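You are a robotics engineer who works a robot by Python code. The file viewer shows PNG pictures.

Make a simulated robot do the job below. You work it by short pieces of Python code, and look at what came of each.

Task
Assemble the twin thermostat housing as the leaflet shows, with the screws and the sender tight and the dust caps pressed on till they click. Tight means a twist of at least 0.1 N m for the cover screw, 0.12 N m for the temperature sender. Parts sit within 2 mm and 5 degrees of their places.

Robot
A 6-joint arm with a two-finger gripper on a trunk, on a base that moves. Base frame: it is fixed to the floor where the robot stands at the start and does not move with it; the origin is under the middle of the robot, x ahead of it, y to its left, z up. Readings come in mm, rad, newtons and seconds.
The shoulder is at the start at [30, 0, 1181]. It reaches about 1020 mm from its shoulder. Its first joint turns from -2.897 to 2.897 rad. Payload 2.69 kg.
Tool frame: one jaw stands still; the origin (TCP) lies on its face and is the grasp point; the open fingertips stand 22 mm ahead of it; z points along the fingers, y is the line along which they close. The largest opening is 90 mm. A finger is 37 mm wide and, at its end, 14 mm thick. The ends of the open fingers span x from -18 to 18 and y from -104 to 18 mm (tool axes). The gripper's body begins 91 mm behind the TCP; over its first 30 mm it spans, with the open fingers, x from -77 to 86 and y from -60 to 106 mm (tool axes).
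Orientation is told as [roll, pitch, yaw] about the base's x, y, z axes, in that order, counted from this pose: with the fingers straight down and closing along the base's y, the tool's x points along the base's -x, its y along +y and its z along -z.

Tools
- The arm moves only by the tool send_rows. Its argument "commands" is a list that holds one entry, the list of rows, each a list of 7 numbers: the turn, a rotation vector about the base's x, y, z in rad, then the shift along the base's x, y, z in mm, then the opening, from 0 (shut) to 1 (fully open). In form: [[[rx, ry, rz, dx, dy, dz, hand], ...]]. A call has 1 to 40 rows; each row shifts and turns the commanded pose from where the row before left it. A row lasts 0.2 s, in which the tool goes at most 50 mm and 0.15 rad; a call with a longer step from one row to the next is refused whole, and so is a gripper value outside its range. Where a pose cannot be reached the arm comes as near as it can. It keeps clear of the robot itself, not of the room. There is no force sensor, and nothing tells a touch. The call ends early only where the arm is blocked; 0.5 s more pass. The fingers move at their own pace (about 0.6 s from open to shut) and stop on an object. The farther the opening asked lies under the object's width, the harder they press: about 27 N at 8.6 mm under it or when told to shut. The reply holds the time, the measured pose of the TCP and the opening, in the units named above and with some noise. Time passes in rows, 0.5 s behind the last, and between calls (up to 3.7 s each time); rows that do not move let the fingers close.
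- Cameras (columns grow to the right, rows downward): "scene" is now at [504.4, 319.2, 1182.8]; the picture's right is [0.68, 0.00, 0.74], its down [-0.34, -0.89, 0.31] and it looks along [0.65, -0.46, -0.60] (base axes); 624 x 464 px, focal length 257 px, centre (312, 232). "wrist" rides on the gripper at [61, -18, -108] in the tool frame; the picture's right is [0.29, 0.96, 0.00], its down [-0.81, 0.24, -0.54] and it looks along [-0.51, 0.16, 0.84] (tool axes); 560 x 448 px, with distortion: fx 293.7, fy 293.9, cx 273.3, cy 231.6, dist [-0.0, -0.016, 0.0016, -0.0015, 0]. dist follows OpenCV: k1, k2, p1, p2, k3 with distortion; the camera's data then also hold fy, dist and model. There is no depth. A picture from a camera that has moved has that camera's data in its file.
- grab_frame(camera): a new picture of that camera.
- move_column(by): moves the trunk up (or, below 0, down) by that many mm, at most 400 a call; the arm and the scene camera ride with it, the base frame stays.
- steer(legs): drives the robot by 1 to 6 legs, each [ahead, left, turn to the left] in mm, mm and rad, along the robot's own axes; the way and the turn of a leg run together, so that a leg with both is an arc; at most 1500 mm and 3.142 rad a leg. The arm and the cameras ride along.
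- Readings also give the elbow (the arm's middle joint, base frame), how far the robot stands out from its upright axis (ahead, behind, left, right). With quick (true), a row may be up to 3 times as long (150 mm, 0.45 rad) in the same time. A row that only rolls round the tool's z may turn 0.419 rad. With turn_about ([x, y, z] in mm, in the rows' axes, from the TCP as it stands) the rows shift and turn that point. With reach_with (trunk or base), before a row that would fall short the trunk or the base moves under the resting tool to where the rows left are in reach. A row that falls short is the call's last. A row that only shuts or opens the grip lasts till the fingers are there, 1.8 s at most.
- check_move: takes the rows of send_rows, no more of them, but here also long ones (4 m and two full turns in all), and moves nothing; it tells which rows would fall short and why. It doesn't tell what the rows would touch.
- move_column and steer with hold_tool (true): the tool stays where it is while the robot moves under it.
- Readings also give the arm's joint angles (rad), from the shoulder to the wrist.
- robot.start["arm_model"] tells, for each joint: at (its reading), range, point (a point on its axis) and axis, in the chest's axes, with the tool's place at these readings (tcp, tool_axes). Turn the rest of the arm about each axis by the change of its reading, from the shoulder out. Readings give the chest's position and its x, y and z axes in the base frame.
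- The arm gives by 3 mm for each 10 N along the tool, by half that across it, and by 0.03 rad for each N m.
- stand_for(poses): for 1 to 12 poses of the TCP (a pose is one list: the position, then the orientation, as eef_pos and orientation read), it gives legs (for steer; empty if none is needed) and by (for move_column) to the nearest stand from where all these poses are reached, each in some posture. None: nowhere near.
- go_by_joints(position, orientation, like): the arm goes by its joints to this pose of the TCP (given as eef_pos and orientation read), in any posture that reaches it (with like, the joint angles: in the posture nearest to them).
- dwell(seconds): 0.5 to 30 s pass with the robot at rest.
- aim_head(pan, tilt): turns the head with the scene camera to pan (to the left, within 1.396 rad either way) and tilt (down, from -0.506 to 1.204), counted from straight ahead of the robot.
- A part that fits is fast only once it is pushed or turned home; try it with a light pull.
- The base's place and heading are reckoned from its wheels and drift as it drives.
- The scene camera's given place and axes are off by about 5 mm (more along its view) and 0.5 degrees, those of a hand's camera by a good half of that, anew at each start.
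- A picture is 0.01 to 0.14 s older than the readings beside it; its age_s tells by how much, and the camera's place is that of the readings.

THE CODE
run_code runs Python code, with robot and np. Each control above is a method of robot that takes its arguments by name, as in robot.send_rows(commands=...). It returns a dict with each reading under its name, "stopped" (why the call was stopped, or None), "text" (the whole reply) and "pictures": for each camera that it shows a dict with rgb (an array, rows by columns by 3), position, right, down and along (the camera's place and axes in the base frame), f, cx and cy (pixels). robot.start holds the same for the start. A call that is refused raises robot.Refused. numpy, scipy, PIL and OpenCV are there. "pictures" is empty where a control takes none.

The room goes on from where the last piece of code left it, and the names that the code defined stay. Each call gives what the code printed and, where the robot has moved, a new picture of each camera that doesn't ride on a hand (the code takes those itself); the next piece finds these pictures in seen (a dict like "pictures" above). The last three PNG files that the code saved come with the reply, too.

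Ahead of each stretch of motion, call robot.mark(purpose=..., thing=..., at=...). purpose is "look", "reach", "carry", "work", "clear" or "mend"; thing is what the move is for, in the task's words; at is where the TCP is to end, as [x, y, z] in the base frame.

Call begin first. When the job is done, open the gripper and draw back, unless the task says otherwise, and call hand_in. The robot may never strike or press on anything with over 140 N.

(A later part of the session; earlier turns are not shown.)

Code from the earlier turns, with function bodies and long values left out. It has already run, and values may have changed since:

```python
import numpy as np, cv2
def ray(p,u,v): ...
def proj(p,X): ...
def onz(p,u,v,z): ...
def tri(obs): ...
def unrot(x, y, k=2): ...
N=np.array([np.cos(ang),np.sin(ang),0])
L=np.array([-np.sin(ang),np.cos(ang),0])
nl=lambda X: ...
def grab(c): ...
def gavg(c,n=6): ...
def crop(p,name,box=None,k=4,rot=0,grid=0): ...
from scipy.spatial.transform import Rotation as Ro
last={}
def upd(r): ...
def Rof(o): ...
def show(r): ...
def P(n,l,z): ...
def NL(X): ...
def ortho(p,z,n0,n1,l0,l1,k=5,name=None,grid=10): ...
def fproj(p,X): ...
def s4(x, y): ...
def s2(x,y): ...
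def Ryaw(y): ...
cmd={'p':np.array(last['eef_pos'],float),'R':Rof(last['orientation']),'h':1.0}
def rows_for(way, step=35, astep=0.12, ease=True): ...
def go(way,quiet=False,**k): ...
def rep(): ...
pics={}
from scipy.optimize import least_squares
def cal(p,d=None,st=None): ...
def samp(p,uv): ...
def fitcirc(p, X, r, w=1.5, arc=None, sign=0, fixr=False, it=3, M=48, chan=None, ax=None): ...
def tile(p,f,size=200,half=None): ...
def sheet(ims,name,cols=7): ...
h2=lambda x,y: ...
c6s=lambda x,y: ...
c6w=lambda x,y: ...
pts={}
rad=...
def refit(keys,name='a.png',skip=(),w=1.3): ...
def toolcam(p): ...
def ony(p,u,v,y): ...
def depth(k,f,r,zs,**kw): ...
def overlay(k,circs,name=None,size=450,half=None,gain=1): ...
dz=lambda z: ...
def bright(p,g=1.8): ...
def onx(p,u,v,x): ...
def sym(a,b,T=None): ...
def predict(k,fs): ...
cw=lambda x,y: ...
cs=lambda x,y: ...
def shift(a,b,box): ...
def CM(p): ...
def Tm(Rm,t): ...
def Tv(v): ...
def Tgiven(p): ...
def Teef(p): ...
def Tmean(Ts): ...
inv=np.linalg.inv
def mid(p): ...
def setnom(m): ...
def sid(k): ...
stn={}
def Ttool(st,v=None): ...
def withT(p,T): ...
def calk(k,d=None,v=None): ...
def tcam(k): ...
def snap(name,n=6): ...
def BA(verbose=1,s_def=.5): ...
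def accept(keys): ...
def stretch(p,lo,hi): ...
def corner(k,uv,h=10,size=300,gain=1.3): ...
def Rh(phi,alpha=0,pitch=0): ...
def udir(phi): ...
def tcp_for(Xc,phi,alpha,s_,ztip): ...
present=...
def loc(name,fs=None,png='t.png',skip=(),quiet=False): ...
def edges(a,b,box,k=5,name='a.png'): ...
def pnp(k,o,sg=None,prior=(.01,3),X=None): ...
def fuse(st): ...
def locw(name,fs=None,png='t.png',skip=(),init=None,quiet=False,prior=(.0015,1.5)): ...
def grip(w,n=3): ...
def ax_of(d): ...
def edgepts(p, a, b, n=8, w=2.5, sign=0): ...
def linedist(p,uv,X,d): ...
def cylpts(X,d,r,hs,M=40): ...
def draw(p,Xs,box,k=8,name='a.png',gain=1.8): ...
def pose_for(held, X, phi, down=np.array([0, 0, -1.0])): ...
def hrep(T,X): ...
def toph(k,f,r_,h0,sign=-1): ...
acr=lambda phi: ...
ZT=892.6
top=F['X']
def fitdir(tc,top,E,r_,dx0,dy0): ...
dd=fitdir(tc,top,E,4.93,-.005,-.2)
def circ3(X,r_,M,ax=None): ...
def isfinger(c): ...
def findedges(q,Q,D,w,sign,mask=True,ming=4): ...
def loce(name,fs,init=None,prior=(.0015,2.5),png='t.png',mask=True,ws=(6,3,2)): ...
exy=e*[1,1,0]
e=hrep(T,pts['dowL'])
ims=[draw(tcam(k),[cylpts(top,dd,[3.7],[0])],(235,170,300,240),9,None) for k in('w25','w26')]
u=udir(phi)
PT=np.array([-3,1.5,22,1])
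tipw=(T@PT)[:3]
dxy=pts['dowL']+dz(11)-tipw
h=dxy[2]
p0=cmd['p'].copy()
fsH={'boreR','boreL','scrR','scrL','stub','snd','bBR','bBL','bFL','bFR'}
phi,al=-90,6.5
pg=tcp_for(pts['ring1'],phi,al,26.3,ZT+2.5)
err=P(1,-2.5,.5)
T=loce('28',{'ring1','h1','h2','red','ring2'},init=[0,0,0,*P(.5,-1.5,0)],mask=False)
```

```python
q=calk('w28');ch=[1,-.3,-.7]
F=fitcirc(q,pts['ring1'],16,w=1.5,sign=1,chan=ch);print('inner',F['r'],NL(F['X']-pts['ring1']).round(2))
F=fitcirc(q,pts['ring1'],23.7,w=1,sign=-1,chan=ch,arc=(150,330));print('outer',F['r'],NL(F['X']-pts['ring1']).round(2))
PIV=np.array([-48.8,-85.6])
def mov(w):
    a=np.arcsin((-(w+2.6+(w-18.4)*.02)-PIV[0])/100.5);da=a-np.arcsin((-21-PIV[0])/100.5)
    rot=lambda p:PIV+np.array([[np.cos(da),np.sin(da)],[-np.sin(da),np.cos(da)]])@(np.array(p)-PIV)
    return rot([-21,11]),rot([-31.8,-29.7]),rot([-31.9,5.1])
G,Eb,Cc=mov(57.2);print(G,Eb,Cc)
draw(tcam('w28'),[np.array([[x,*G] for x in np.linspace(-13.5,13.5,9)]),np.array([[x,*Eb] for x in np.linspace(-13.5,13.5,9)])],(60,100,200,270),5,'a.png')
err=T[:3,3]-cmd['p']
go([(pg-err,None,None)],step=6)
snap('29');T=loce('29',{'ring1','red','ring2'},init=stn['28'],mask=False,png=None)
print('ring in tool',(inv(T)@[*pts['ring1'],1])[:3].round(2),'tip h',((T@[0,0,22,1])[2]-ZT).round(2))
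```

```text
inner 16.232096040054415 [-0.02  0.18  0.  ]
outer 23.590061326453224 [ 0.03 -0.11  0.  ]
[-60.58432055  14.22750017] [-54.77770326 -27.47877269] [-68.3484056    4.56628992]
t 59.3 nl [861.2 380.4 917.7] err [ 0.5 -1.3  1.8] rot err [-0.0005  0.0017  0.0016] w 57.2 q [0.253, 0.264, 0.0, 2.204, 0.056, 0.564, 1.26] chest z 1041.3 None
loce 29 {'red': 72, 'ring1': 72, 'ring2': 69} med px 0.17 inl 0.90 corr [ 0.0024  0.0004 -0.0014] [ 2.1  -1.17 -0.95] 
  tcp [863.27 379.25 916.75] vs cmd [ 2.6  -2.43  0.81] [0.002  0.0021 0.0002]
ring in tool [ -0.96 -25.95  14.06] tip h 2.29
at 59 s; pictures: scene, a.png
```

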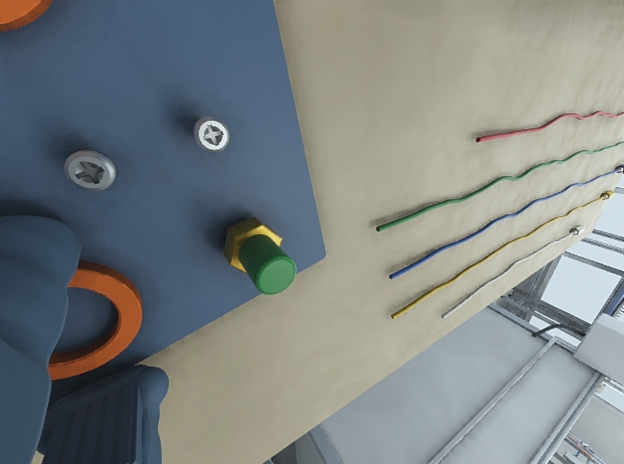

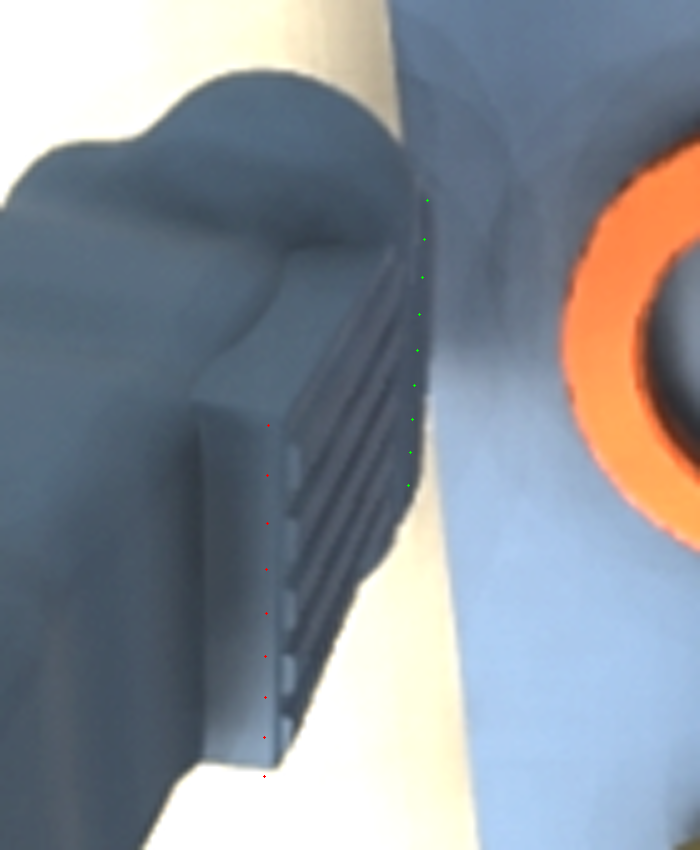

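```python
grip(41.5,1)
robot.mark(purpose='carry',thing='sealing ring',at=list(pts['boreL']+dz(22)+25*N))
go([(cmd['p']+dz(5),None,None,5),(cmd['p']+dz(50),None,None,23)],ease=False)
snap('30',10);tc=tcam('w30')
def fitring(tc,X0,d0,radii=((23.7,-1),(16.2,1)),ch=[1,-.3,-.7],w0=(6,3,1.5),prior=.1,png='a.png',box=(130,120,310,280)):
    x=np.r_[X0,d0[0]/d0[2],d0[1]/d0[2]];x0=x.copy();img=dict(tc);g=tc['rgb'].astype(float)@np.array(ch);img['rgb']=np.repeat(g[...,None],3,2)
    def mk(x,r_,M=72):
        d=np.array([x[3],x[4],1]);d/=np.linalg.norm(d);return circ3(x[:3],r_,M,ax_of(d))
    for w in w0:
        S=[]
        for r_,sg in radii:
            Q,D=mk(x,r_);E,nn,ok=findedges(img,Q,D,w,sg,False,ming=8);S.append((r_,E,nn,ok))
        def res(x): return np.r_[np.concatenate([((fproj(tc,mk(x,r_)[0])-E)*nn).sum(1)[ok]/.3 for r_,E,nn,ok in S]),(x[3:]-x0[3:])/prior]
        so=least_squares(res,x,loss='cauchy',f_scale=1 if w<4 else 4);x=so.x
    d=np.array([x[3],x[4],1]);d/=np.linalg.norm(d);sd=np.sqrt(np.diag(inv(so.jac.T@so.jac)))
    print('ring',x[:3].round(2),d.round(3),'sd',sd.round(3),'med',np.median(np.abs(so.fun))*.3,len(so.fun))
    if png: draw(tc,[np.vstack([mk(x,r_)[0] for r_,_ in radii]),circ3(x[:3]+7.2*d,23.7,72,ax_of(d))[0]],box,6,png,1.2)
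    return x[:3],d
X0=(inv(T)@[*pts['ring1'],1])[:3];d0=T[:3,:3].T@[0,0,-1.];print(d0)
rt,rd=fitring(tc,X0+[0,1.2,0],d0)
```

```text
t 60.1 nl [861.9 379.6 919.5] err [ 1.2 -2.1  3.6] rot err [0.0036 0.014  0.0026] w 43.5 q [0.253, 0.262, 0.0, 2.194, 0.049, 0.588, 1.267] chest z 1041.8 None
t 61.2 nl [860.3 380.2 967.4] err [-0.4 -1.5  1.5] rot err [0.0001 0.0036 0.0026] w 41.6 q [0.253, 0.171, 0.0, 2.157, 0.045, 0.705, 1.272] chest z 1041.6 None
[-0.00118946 -0.11059435  0.99386492]
ring [-438.25 -142.58 1853.02] [ 0.003 -0.108  0.994] sd [ 35.108   8.157 130.122   0.1     0.099] med 0.01725495619186396 31
at 61 s; pictures: scene, a.png
```

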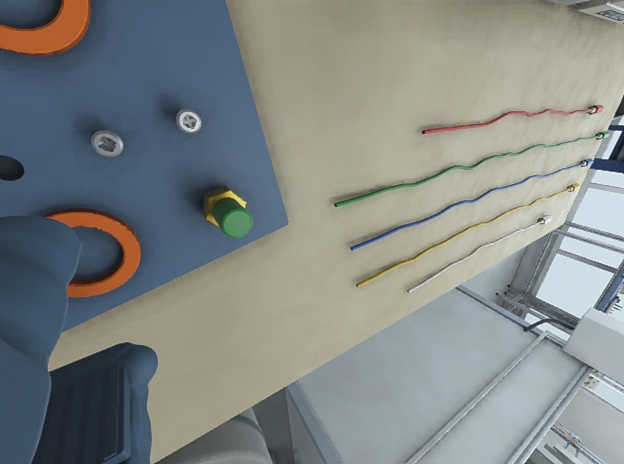

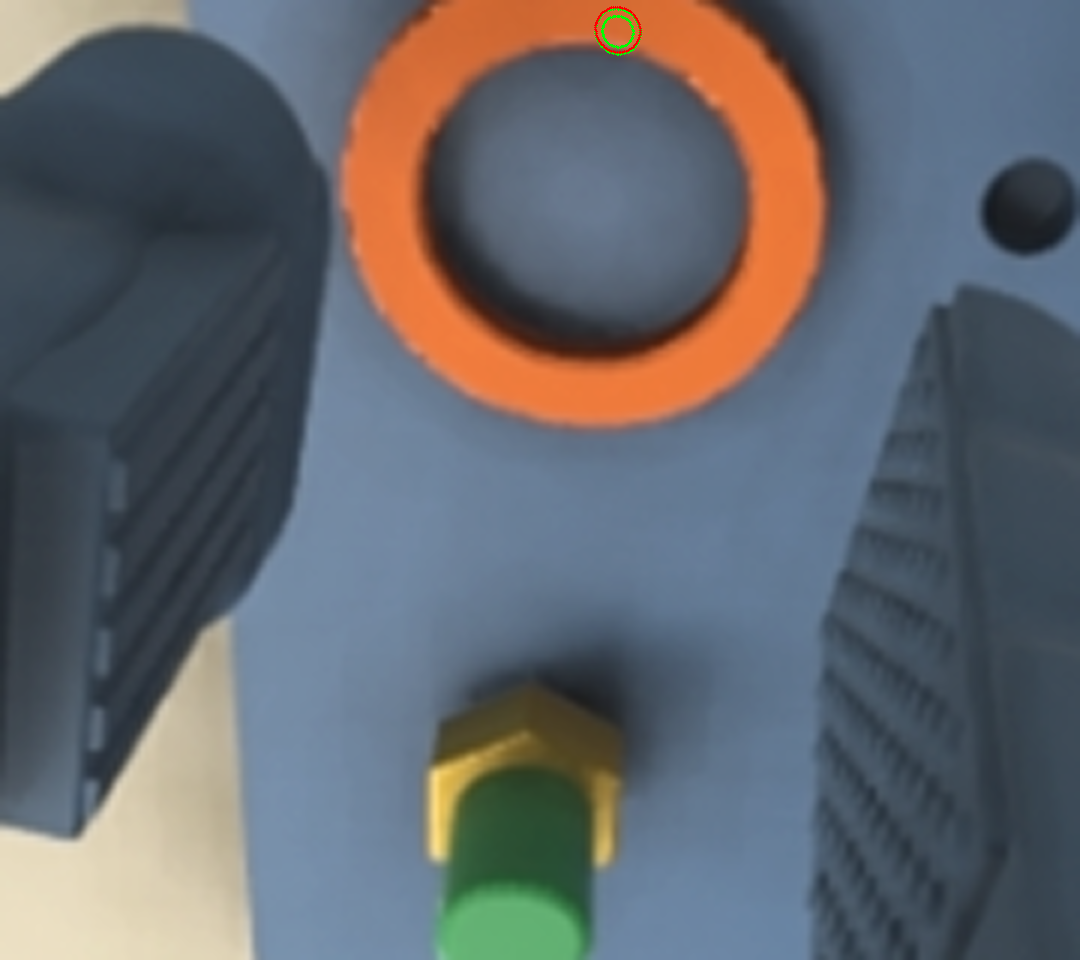

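```python
T=loce('30',{'red','ring2'},init=stn['28'],mask=False,png=None);T=locw('30',{'red','ring2','tB','tR','yel','bBR','bFR','cvdR'},init=stn['30'])
q=calk('w30');F=fitcirc(q,pts['ring1'],16.2,w=2.5,sign=1,chan=ch);print('inner',F['r'],NL(F['X']-pts['ring1']).round(2))
pts['ring1']=F['X'];present-={'ring1'}
phi,al=-90,8.5
pg=tcp_for(pts['ring1'],phi,al,26.6,ZT+.8)
robot.mark(purpose='mend',thing='sealing ring',at=list(pg))
err=P(2.4,-2.4,.8)
go([(pg+dz(14)-err,Rh(phi,al),55/90,18),(pg-err,None,None,5)],ease=False)
snap('31');T=loce('31',{'ring1','red','ring2'},init=stn['28'],mask=False,png=None)
print('ring in tool',(inv(T)@[*pts['ring1'],1])[:3].round(2),'tip h',((T@[0,0,22,1])[2]-ZT).round(2),'capsule h',((T@[0,*mov(55)[2],1])[2]-ZT-9).round(2))
crop(pics['w31'],'a.png',(80,90,340,290),k=4)
```

```text
loce 30 {'red': 72, 'ring2': 72} med px 0.15 inl 0.94 corr [-0.0003  0.0009  0.0001] [ 1.78 -0.5   0.49] 
  tcp [862.06 379.73 967.89] vs cmd [ 1.4  -1.95  1.94] [-0.0002  0.0045  0.0027]
loc 30 ['cvdR', 'red', 'ring2', 'tB', 'tR'] cost 1.2 corr [ 0.0005 -0.     -0.0007] [ 1.32 -0.38  1.01] sd [0.33 0.29 0.48] 
  tcp [861.61 379.85 968.41] vs cmd [ 0.94 -1.83  2.46] [0.0006 0.0036 0.0019]
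inner 16.27554670159598 [0.14 0.28 0.  ]
t 62.7 nl [862.1 378.1 918.6] err [ 2.  -2.9  4.2] rot err [-0.0002  0.0057  0.0036] w 54.4 q [0.262, 0.248, 0.0, 2.227, 0.075, 0.527, 1.234] chest z 1041.8 None
loce 31 {'red': 72, 'ring1': 72, 'ring2': 70} med px 0.18 inl 0.91 corr [ 0.0017 -0.0005 -0.0026] [ 0.05 -0.32 -0.26] 
  tcp [862.19 377.79 918.34] vs cmd [ 2.07 -3.2   3.99] [0.0015 0.0052 0.001 ]
ring in tool [  0.83 -25.41  14.97] tip h 3.97 capsule h 2.37
at 63 s; pictures: scene, t.png, a.png
```

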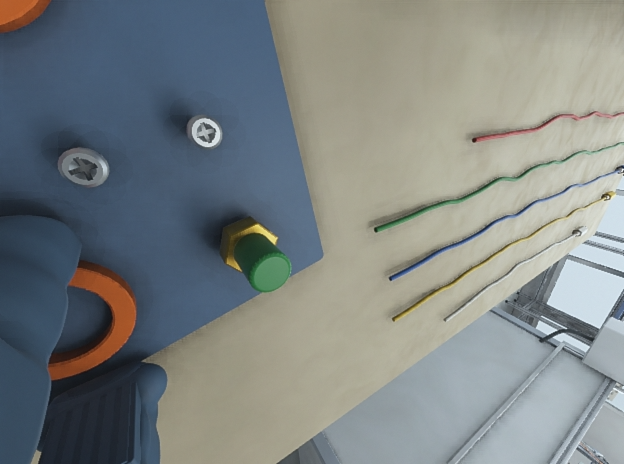

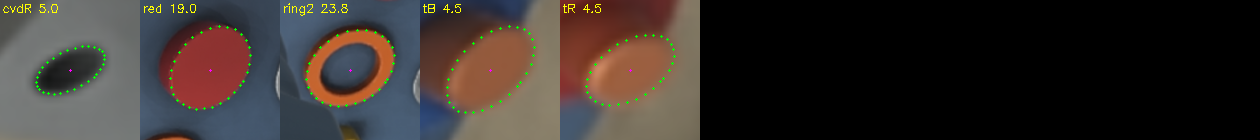

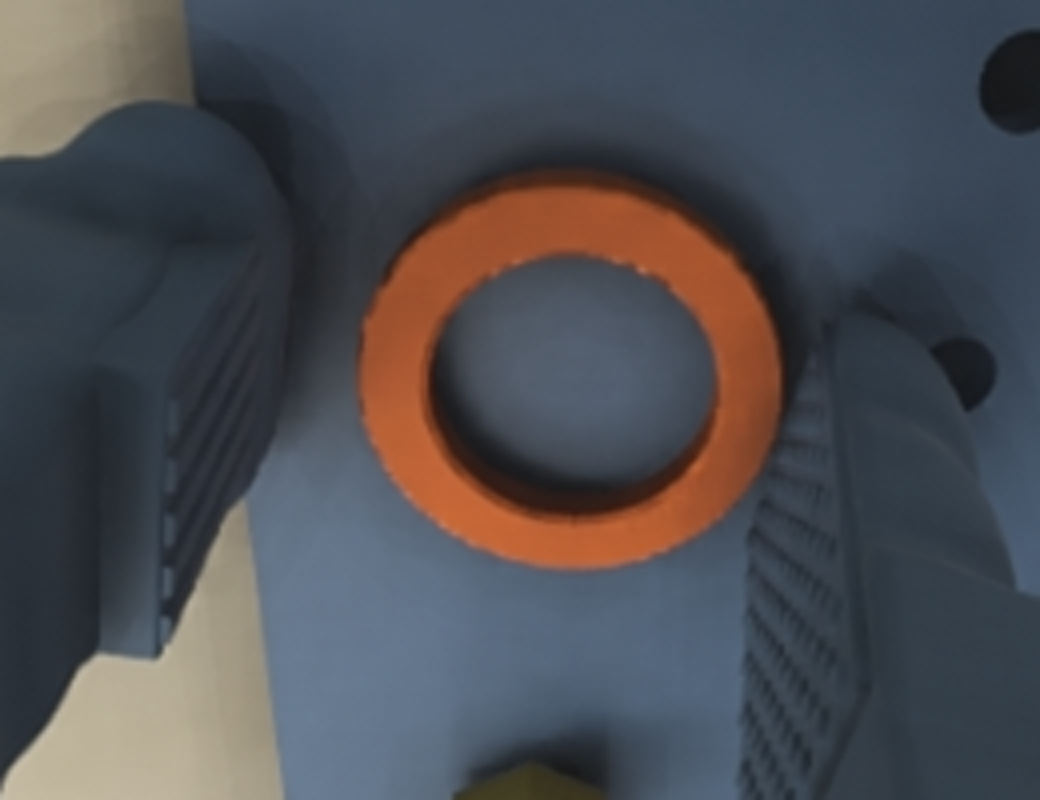

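```python
go([(cmd['p']+2*N,None,None)],step=1,ease=False)
snap('32');T=loce('32',{'red','ring2','ring1'},init=stn['31'],mask=False,png=None)
print('ring in tool',(inv(T)@[*pts['ring1'],1])[:3].round(2),'tip h',((T@[0,0,22,1])[2]-ZT).round(2),'capsule h',((T@[0,*mov(55)[2],1])[2]-ZT-9).round(2))
crop(bright(pics['s32'],1.5),'a.png',(0,230,220,464),k=5)
```

```text
t 63.3 nl [863.1 379.1 919.1] err [ 1.  -1.9  4.7] rot err [0.0042 0.0158 0.0036] w 55.8 q [0.258, 0.255, 0.0, 2.217, 0.068, 0.539, 1.241] chest z 1041.7 None
loce 32 {'red': 72, 'ring1': 72, 'ring2': 67} med px 0.20 inl 0.90 corr [ 0.0004 -0.0015 -0.0015] [ 0.27 -1.17 -1.3 ] 
  tcp [863.37 377.88 917.8 ] vs cmd [ 1.25 -3.11  3.44] [0.0045 0.0143 0.0021]
ring in tool [  0.76 -26.36  14.51] tip h 3.4 capsule h 2.44
at 63 s; pictures: scene, a.png
```

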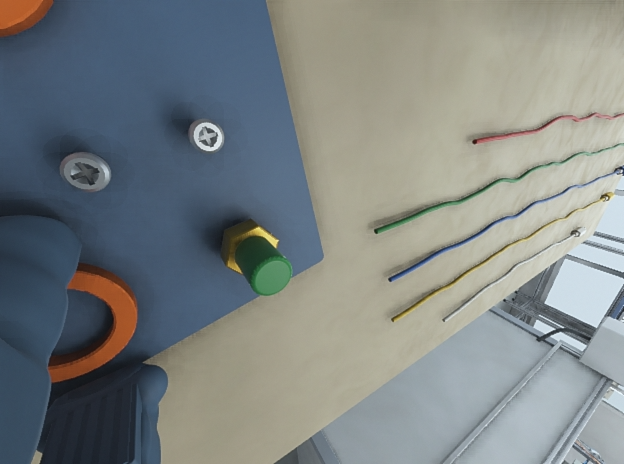

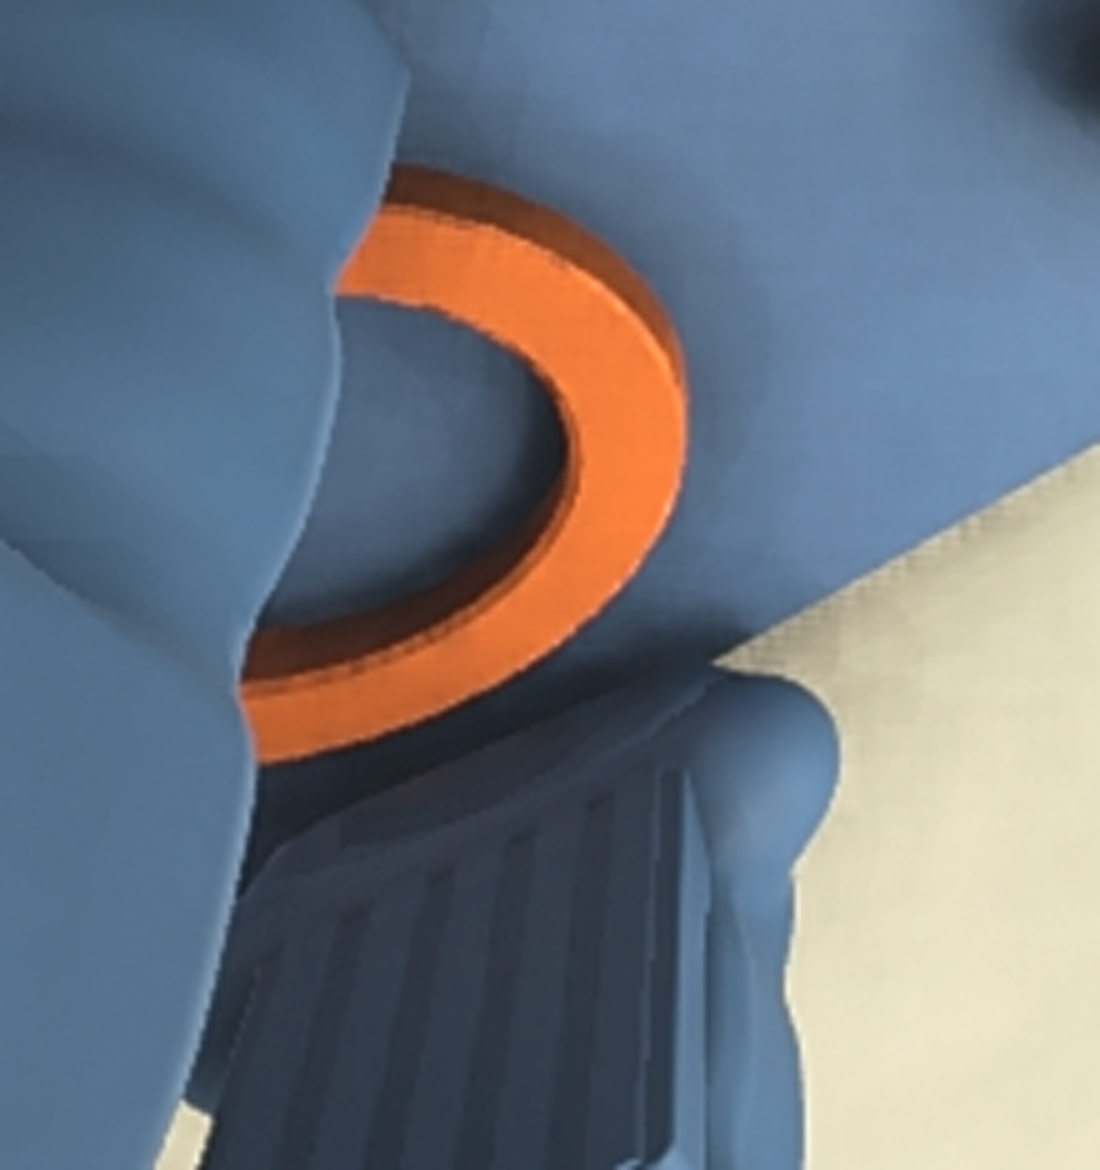

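```python
s32=gavg('scene',40);w32=gavg('wrist',40)
crop(stretch(s32,10,80),'a.png',(35,345,185,464),k=9,grid=10)
crop(stretch(w32,25,90),'b.png',(90,105,190,265),k=8,grid=10)
```

```text
at 63 s; pictures: a.png, b.png
```

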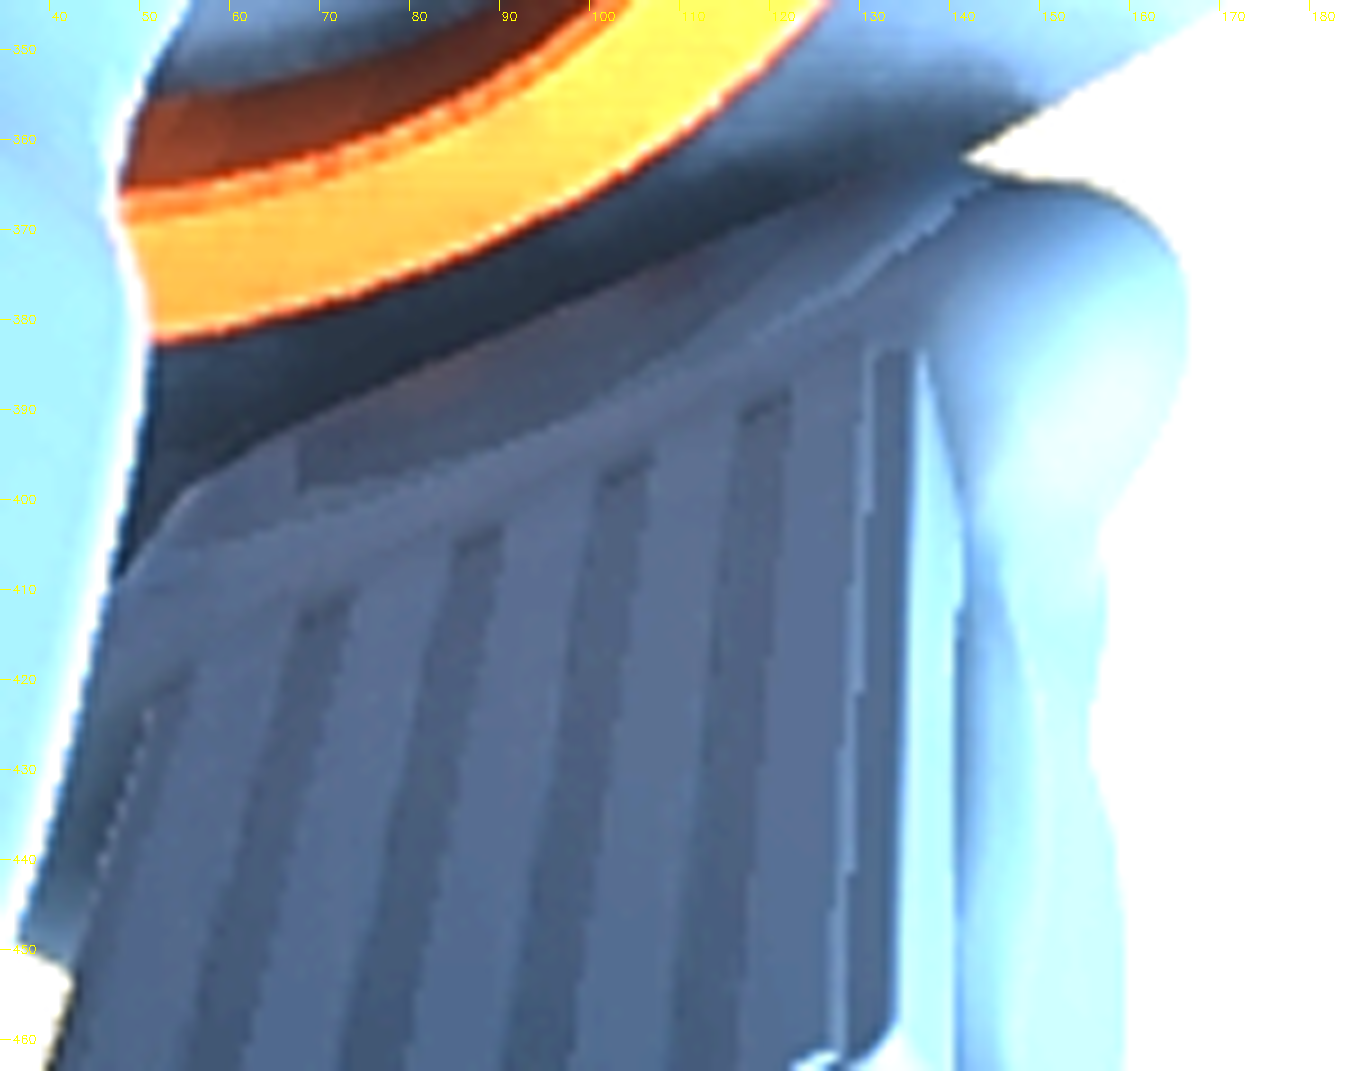

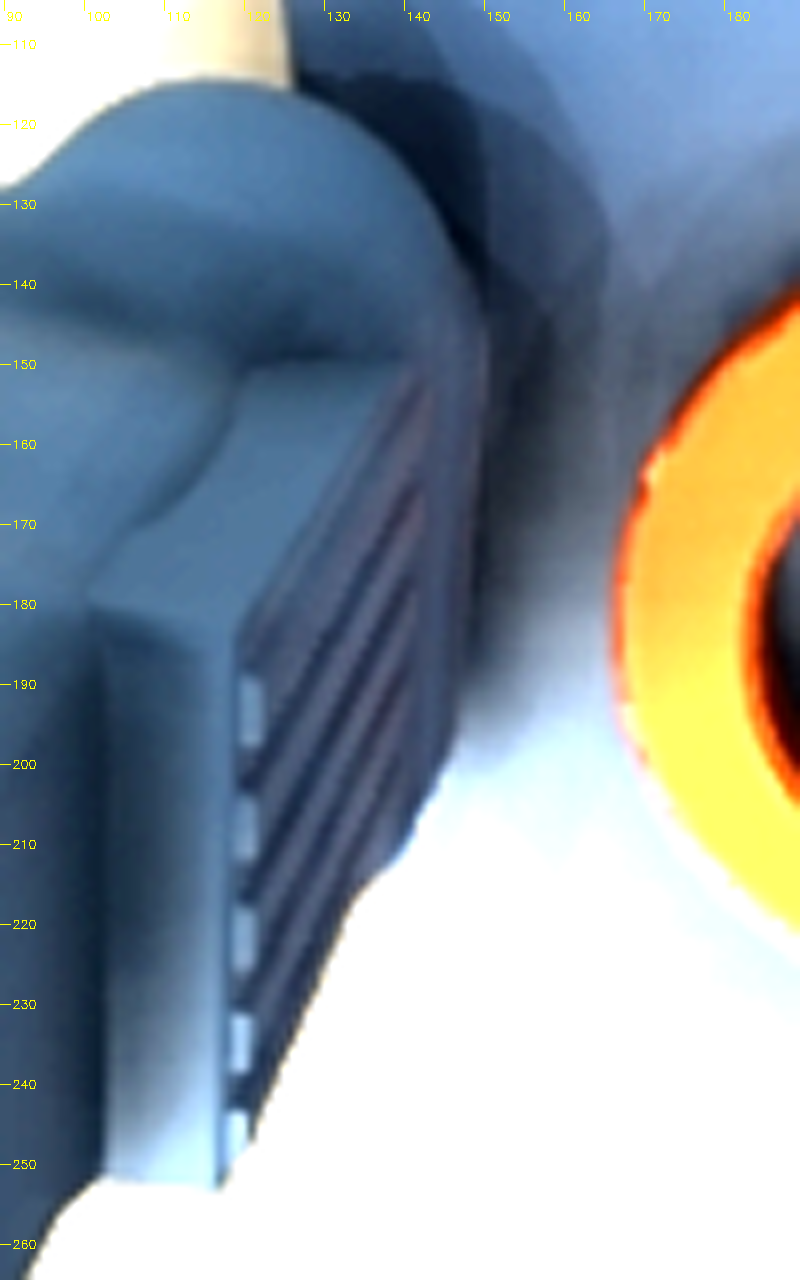

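```python
go([(cmd['p']+dz(1.2)-1.0*N,None,50/90)],ease=False,quiet=True)
grip(42,1)
snap('33',20);T=loce('33',{'red','ring2'},init=stn['31'],mask=False,png=None)
print('ring in tool',(inv(T)@[*pts['ring1'],1])[:3].round(2),'tip h',((T@[0,0,22,1])[2]-ZT).round(2),'capsule h',((T@[0,*mov(last['width'])[2],1])[2]-ZT-9).round(2))
crop(stretch(pics['s33'],5,160),'a.png',(30,250,185,464),k=5,grid=10)
crop(stretch(pics['w33'],15,160),'b.png',(100,105,300,265),k=6,grid=10)
X0=(inv(T)@[*pts['ring1'],1])[:3];d0=T[:3,:3].T@[0,0,-1.];print(d0)
rt,rd=fitring(tcam('w33'),X0,d0,png=None)
```

```text
t 65.0 nl [859.9 378.2 921.1] err [-1.2 -2.8  5.5] rot err [ 0.001   0.019  -0.0005] w 43.8 q [0.257, 0.248, 0.0, 2.213, 0.056, 0.553, 1.26] chest z 1039.8 None
loce 33 {'red': 72, 'ring2': 72} med px 0.15 inl 0.90 corr [ 0.0012  0.0007 -0.0002] [ 1.15 -0.28  0.35] 
  tcp [861.05 377.92 921.45] vs cmd [-0.07 -3.06  5.89] [ 0.0022  0.0197 -0.0007]
ring in tool [  0.74 -24.47  18.55] tip h 7.04 capsule h 6.33
[ 0.00407551 -0.12858088  0.99169065]
ring [  0.5  -24.93  17.72] [-0.031 -0.045  0.999] sd [0.084 0.03  0.197 0.006 0.005] med 0.15377842805421754 139
at 65 s; pictures: scene, a.png, b.png
```

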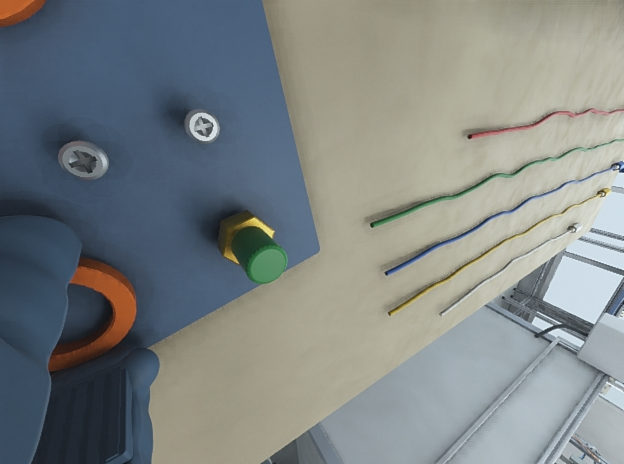

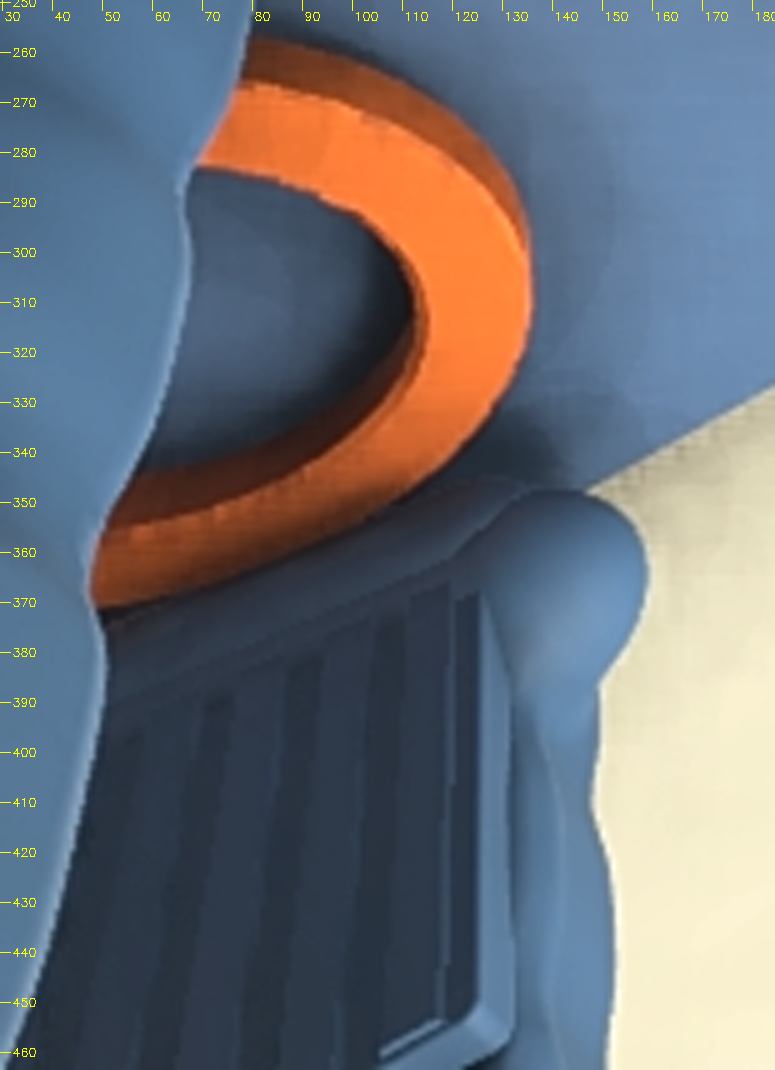

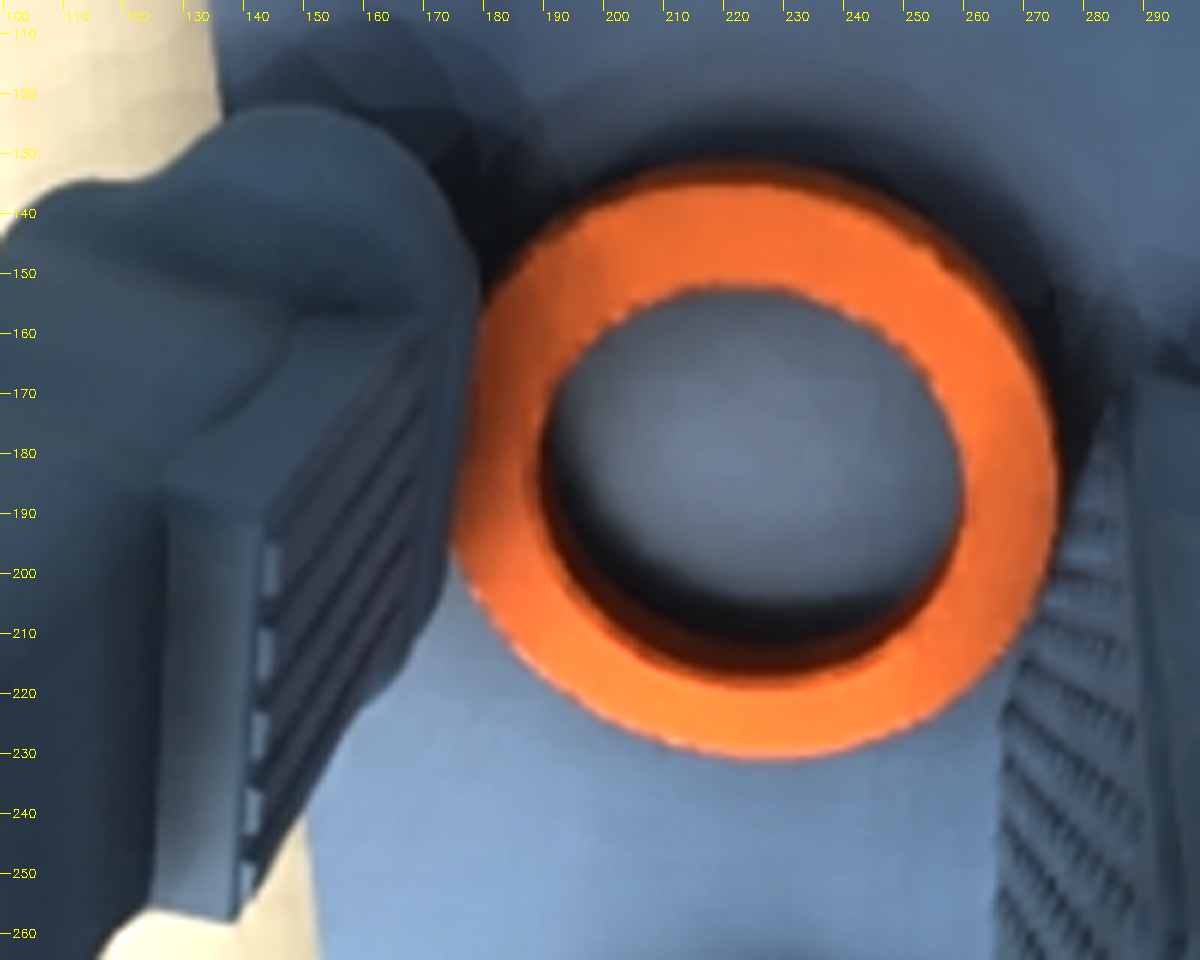

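```python
q=calk('w28')
E=edgepts(q,h2(260,30),h2(277,230),8,w=3);E2=edgepts(q,h2(300,450),h2(320,615),8,w=3)
Xe=np.array([NL(onz(q,*e,ZT)) for e in np.vstack([E,E2])]);c=np.polyfit(Xe[:,1],Xe[:,0],1);print(c,np.degrees(np.arctan(c[0])),(np.polyval(c,Xe[:,1])-Xe[:,0]).round(1))
ta=-np.arctan(c[0]);TN=np.cos(ta)*N+np.sin(ta)*L;TL=-np.sin(ta)*N+np.cos(ta)*L
tfront=np.mean([P(*x)@TN for x in Xe]);print('tray angle',np.degrees(ta),'ring centre to edge',pts['ring1']@TN-tfront)
E=edgepts(q,h2(420,8),h2(1100,137),10,w=3);tleft=np.mean([onz(q,*e,ZT)@TL for e in E]);print([round(onz(q,*e,ZT)@TL,1) for e in E])
E=edgepts(q,h2(335,630),h2(375,630),3,w=3);print([round(onz(q,*e,ZT)@TL,1) for e in E]);tright=np.mean([onz(q,*e,ZT)@TL for e in E])
for f in ['ring1','ring2','red','yel','s1','s2','h1','h2','tB','tR','sndtop']: 
    if f in pts: print(f,round(pts[f]@TN-tfront,1),round(tleft-pts[f]@TL,1))
print('width',tleft-tright)
```

```text
[ -0.15959771 860.47890606] -9.067801052069388 [ 0.   0.  -0.   0.  -0.  -0.   0.  -0.  -0.1  0.   0.1  0.   0.   0.1 -0.1 -0. ]
tray angle 9.067801052069388 ring centre to edge 38.62469231461762
[np.float64(309.2), np.float64(309.2), np.float64(309.1), np.float64(309.1), np.float64(309.2), np.float64(309.2), np.float64(309.2), np.float64(309.2), np.float64(309.3), np.float64(309.4)]
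[np.float64(128.4), np.float64(128.3), np.float64(128.4)]
ring1 38.6 67.6
ring2 143.4 102.7
red 140.8 40.4
yel 156.0 155.5
s1 84.9 105.2
s2 85.1 140.4
h1 84.8 30.1
h2 85.1 64.8
tB 210.3 34.9
tR 210.8 105.5
sndtop 36.7 139.3
width 180.8576784690172
at 65 s; pictures: none, as the robot has not moved
```

```python
phi,al=-81,12
err=P(1.3,-2.8,1.2)
pg=tcp_for(pts['ring1'],phi,al,27.2,ZT+2.2)
robot.mark(purpose='mend',thing='sealing ring',at=list(pg+19.5*udir(phi)))
go([(cmd['p']+dz(4)+1.5*N,None,66/90,2.2),(pg-err+dz(1),Rh(phi,al),None,3),(pg-err+19.5*udir(phi),None,54/90,5)],ease=False)
snap('34');T=loce('34',{'red','ring2'},init=stn['33'],mask=False,png=None)
q=calk('w34');Xr=pts['ring1']+18*udir(phi);F=fitcirc(q,Xr,16.2,w=3,sign=1,chan=ch);Xr=F['X']
print('ring to edge',(Xr@TN-tfront).round(1),'r',F['r'],'ring in tool',(inv(T)@[*Xr,1])[:3].round(2),'tip h',((T@[0,0,22,1])[2]-ZT).round(2),'capsule bottom h',((T@[0,*mov(last['width'])[2],1])[2]-ZT-11.4).round(2))
crop(pics['w34'],'a.png',(80,90,340,290),k=4)
```

```text
t 67.0 nl [842.3 381.5 916.2] err [ 1.3 -0.3  1.1] rot err [ 0.0019 -0.0009  0.0055] w 54.2 q [0.302, 0.201, 0.0, 2.32, 0.225, 0.443, 0.902] chest z 1040.1 None
loce 34 {'red': 72, 'ring2': 72} med px 0.13 inl 0.92 corr [0.0013 0.0091 0.    ] [-2.34 -2.28  0.57] 
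  tcp [839.92 379.25 916.77] vs cmd [-1.04 -2.63  1.65] [0.0033 0.0083 0.0055]
ring to edge 24.5 r 14.480027133211172 ring in tool [ -3.12 -18.02  13.53] tip h 2.61 capsule bottom h -5.33
at 67 s; pictures: scene, a.png
```

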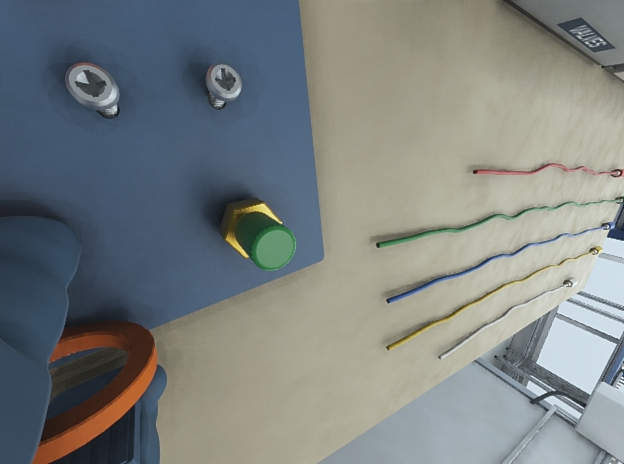

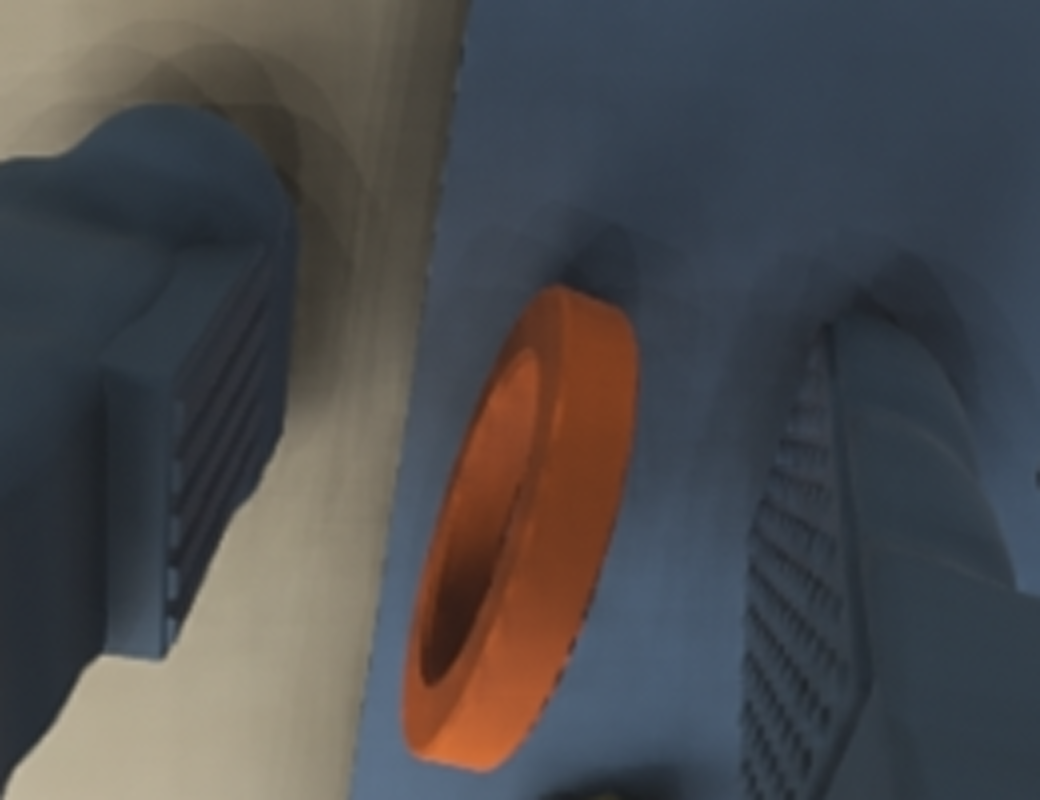

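```python
T=locw('34',{'red','ring2','tB','tR','yel','s1','s2','bBR','bFR','cvdR','h1','sndtop'},init=stn['33']);
q=calk('w34');w34b=gavg('wrist',3);print('still?',np.abs(w34b['rgb'].astype(float)-pics['w34']['rgb']).mean())
cc=lambda x,y:(80+x/4-.375,90+y/4-.375)
# outer edge of the face towards the moving finger, inner edge of it, far silhouette
o1=[cc(*a) for a in[(552,287),(510,335),(465,440),(430,560),(408,670),(405,735),(420,756),(470,690),(525,560),(558,420),(566,330)]]
o2=[cc(*a) for a in[(638,350),(632,460),(600,590),(555,700),(500,766)]]
i1=[cc(*a) for a in[(527,348),(480,430),(440,560),(420,660),(430,686),(490,590),(530,470),(540,380)]]
def stand(x):
    a=np.cos(x[2])*TN+np.sin(x[2])*TL;a=a*np.cos(x[3])+np.array([0,0,np.sin(x[3])]);c=(tfront+x[0])*TN+(tleft-x[1])*TL+dz(ZT+23.7)
    e1=np.cross([0,0,1],a);e1/=np.linalg.norm(e1);return c,a,(e1,np.cross(a,e1))
def f(x):
    c,a,ax=stand(x);out=[]
    for ptsx,off,r_ in[(o1,-3.3,23.5),(o2,3.3,23.5),(i1,-3.5,16.2)]:
        C=fproj(q,circ3(c+off*a,r_,720,ax)[0]);out+=[np.linalg.norm(C-np.array(p_),axis=1).min() for p_ in ptsx]
    return np.r_[out,x[3]/.05]
so=least_squares(f,[13,67,0,0],diff_step=1e-2,x_scale=[1,1,.05,.05]) if False else least_squares(lambda y:f(y-[0,0,1,1]),[13,67,1,1],diff_step=3e-3)
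xs=so.x-[0,0,1,1];print(xs,np.abs(so.fun).mean());c,a,ax=stand(xs)
print('centre in tool',(inv(T)@[*c,1])[:3].round(1),'fixed tip from edge',((T@[0,0,22,1])[:3]@TN-tfront).round(1))
draw(q,[np.vstack([circ3(c-3.3*a,23.5,60,ax)[0],circ3(c+3.3*a,23.5,60,ax)[0]])],(80,90,340,290),4,'a.png',1.4);
```

```text
no landmarks
still? 1.5159784226190476
[14.97831614 70.80143338 -0.17644334 -0.01265456] 0.8294106861042866
centre in tool [ -5.  -27.7  -5.6] fixed tip from edge 47.8
at 67 s; pictures: a.png
```

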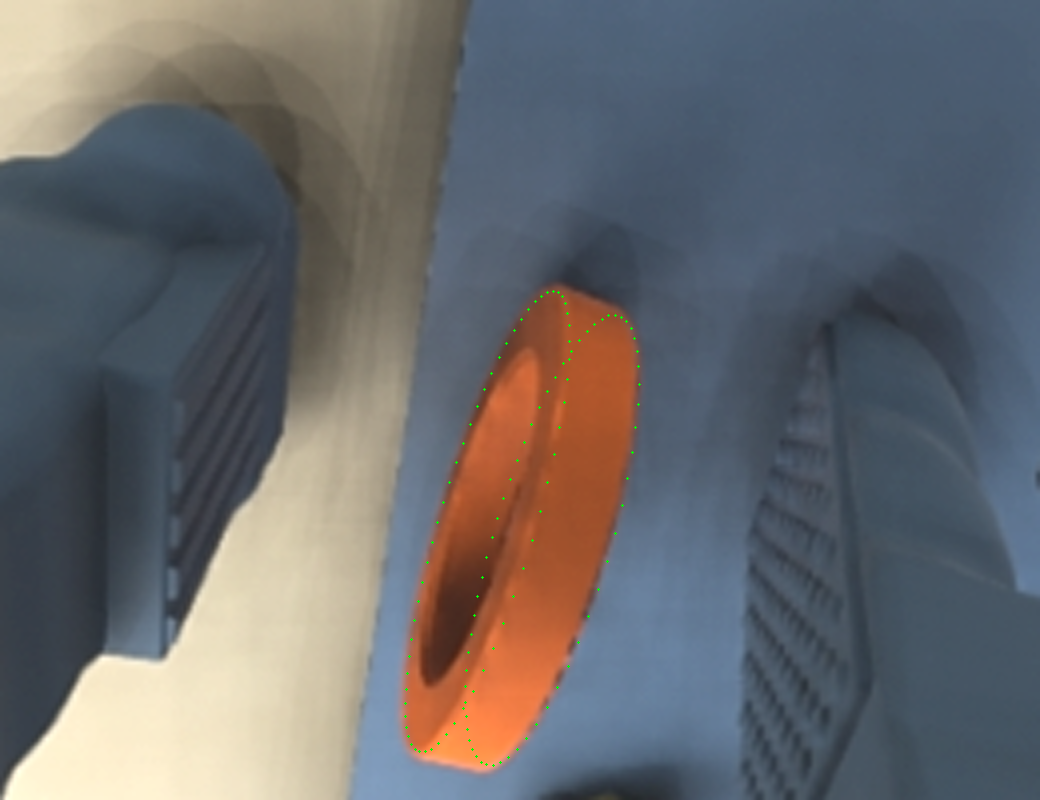

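```python
stn['34']=np.array([0,0,0,*P(.7,-.8,0)]);q=calk('w34')
allc=lambda fs:np.vstack([circ3(pts[f],rad[f][0],30)[0] for f in fs])
edge=np.array([(tfront)*TN+(tleft-t)*TL+dz(ZT) for t in np.arange(0,181,4)]+[(tfront+t)*TN+(tleft)*TL+dz(ZT) for t in np.arange(0,240,4)])
draw(q,[allc(['red','ring2','tB','tR','yel','h1','h2','s1','s2','cvdR','sndtop']),edge],(0,0,560,448),2,'a.png',1.4);
print(last['text'])
```

```text
time: 67.0
eef_pos: [919.5, 97.4, 916.2]
orientation: [0.21, 0.002, -1.728]
width: 54.2
joint angles: [0.302, 0.201, 0.0, 2.32, 0.225, 0.443, 0.902]
elbow: [665.3, 253.2, 1430.4]
joints allow a turn about the tool's z of: [2.094, -3.84]
trunk travel left (down, up): [-110.0, 430.0]
robot x, y, heading: [542.5, 331.1, -0.333]
stands out: [516.0, 270.0, 270.0, 270.0]
chest position: [543.0, 332.6, 1040.1]
chest axes: [[0.9461, -0.3239, -0.0019], [0.3239, 0.9461, 0.0005], [0.0017, -0.0011, 1.0]]
head pan, tilt: [-0.548, 0.599]
at 67 s; pictures: a.png
```

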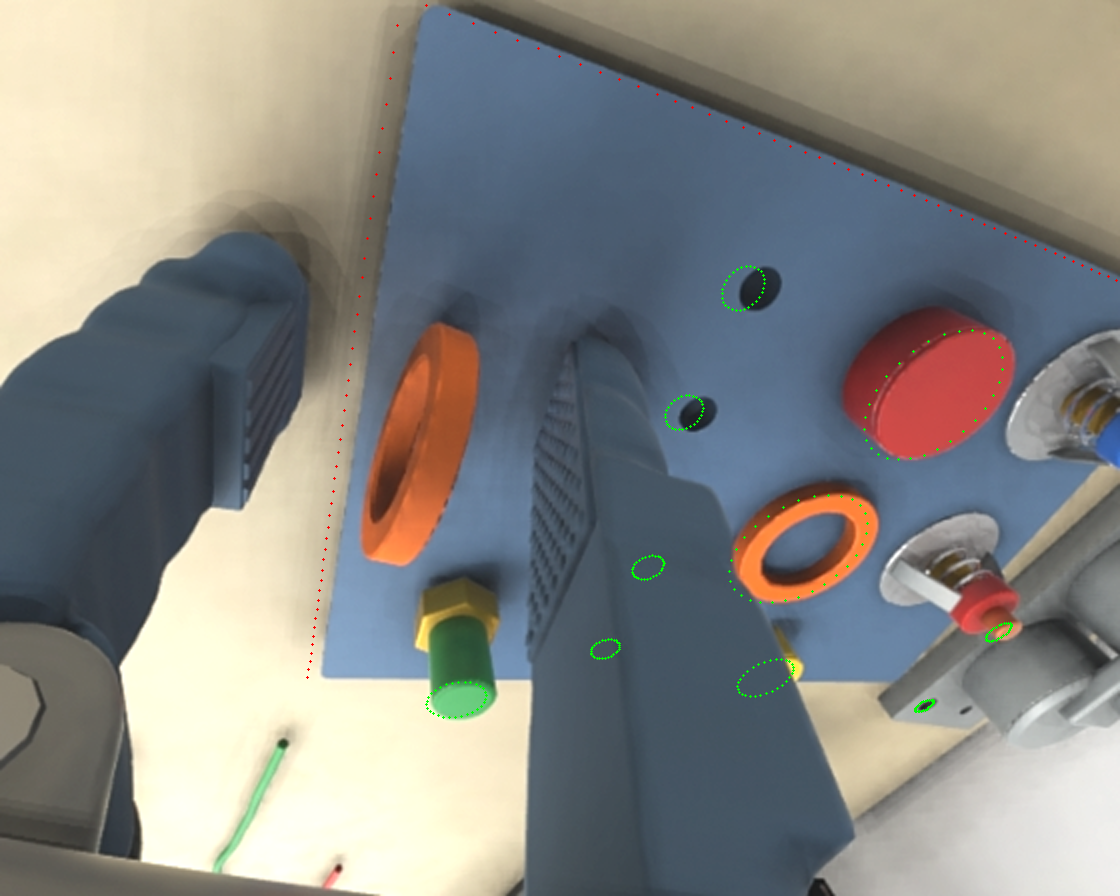

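```python
trayf=['ring2','red','yel','s1','s2','h1','h2','tB','tR','sndtop','ring1']
o={}
for f,uv in [('h1',h2(760,288)),('h2',h2(698,413)),('red',h2(946,390)),('ring2',h2(808,545))]:
    F=fitcirc(q,onz(q,*uv,pts[f][2]),rad[f][0],w=1.8,sign=rad[f][1]);o[f]=F['X'];print(f,NL(F['X']-pts[f]).round(2),round(F['r'],2))
E=edgepts(q,h2(415,60),h2(375,310),8,w=3);E2=edgepts(q,h2(345,540),h2(325,660),4,w=3);Xe=np.array([onz(q,*e,ZT) for e in np.vstack([E,E2])])
El=edgepts(q,h2(480,22),h2(1100,274),10,w=3);Xl=np.array([onz(q,*e,ZT) for e in El])
c0=pts['red'].copy()
def mv(X,x): return (Ro.from_euler('z',x[2]).apply(np.array(X)-c0)+c0+[x[0],x[1],0])
def unmv(X,x): return Ro.from_euler('z',-x[2]).apply(np.array(X)-c0-[x[0],x[1],0])+c0
so=least_squares(lambda x:np.r_[np.concatenate([(mv(pts[f],x)-o[f])[:2]*(1 if f[0]!='h' else .5) for f in o]),(unmv(Xe,x)@TN-tfront)*.5,(unmv(Xl,x)@TL-tleft)*.3],[0,0,0]);x=so.x
print(NL([x[0],x[1],0]),np.degrees(x[2]),so.fun.round(1))
corner0=tfront*TN+tleft*TL
for f in trayf: pts[f]=mv(pts[f],x)
Rz_=Ro.from_euler('z',x[2]);TN=Rz_.apply(TN);TL=Rz_.apply(TL);cn=mv(corner0,x);tfront=cn@TN;tleft=cn@TL;ta+=x[2]
T=loce('34',{'red','ring2','h1','h2'},init=stn['34'],mask=False,png=None);q=calk('w34')
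so=least_squares(lambda y:f_(y-[0,0,1,1]),[13,67,1,1],diff_step=3e-3) if False else None
def fst(x):
    c,a,ax=stand(x);out=[]
    for ptsx,off,r_ in[(o1,-3.3,23.5),(o2,3.3,23.5),(i1,-3.5,16.2)]:
        C=fproj(q,circ3(c+off*a,r_,720,ax)[0]);out+=[np.linalg.norm(C-np.array(p_),axis=1).min() for p_ in ptsx]
    return np.r_[out,x[3]/.05]
so=least_squares(lambda y:fst(y-[0,0,1,1]),[13,67,.85,1],diff_step=3e-3);xs=so.x-[0,0,1,1];print(xs,np.abs(so.fun).mean());cst,ast,axst=stand(xs)
print('tray angle',np.degrees(ta),'centre in tool',(inv(T)@[*cst,1])[:3].round(1),'fixed tip from edge',((T@[0,0,22,1])[:3]@TN-tfront).round(1))
```

```text
h1 [4.26 1.62 0.  ] 5.33
h2 [4.08 0.97 0.  ] 5.34
red [3.57 1.49 0.  ] 19.15
ring2 [3.74 1.17 0.  ] 24.05
[3.50904737 1.29487485 0.        ] 0.015099338817791063 [-0.4 -0.  -0.2  0.2 -0.1 -0.2 -0.2  0.2 -0.2 -0.  -0.2 -0.1 -0.1 -0.1  0.  -0.2  0.1 -0.2 -0.1 -0.1  0.1  0.1  0.   0.  -0.  -0.  -0.1 -0.1 -0.   0.1]
loce 34 {'h1': 21, 'h2': 21, 'red': 72, 'ring2': 72} med px 0.22 inl 0.78 corr [0.0019 0.0051 0.0003] [ 0.73 -0.95  0.41] 
  tcp [842.99 380.58 916.61] vs cmd [ 2.03 -1.3   1.49] [0.0038 0.0042 0.0058]
[10.79584509 72.23031321 -0.1769863  -0.01757318] 0.8637004899769452
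tray angle 9.082900390887179 centre in tool [ -5.2 -27.7  -5.5] fixed tip from edge 43.5
at 67 s; pictures: none, as the robot has not moved
```

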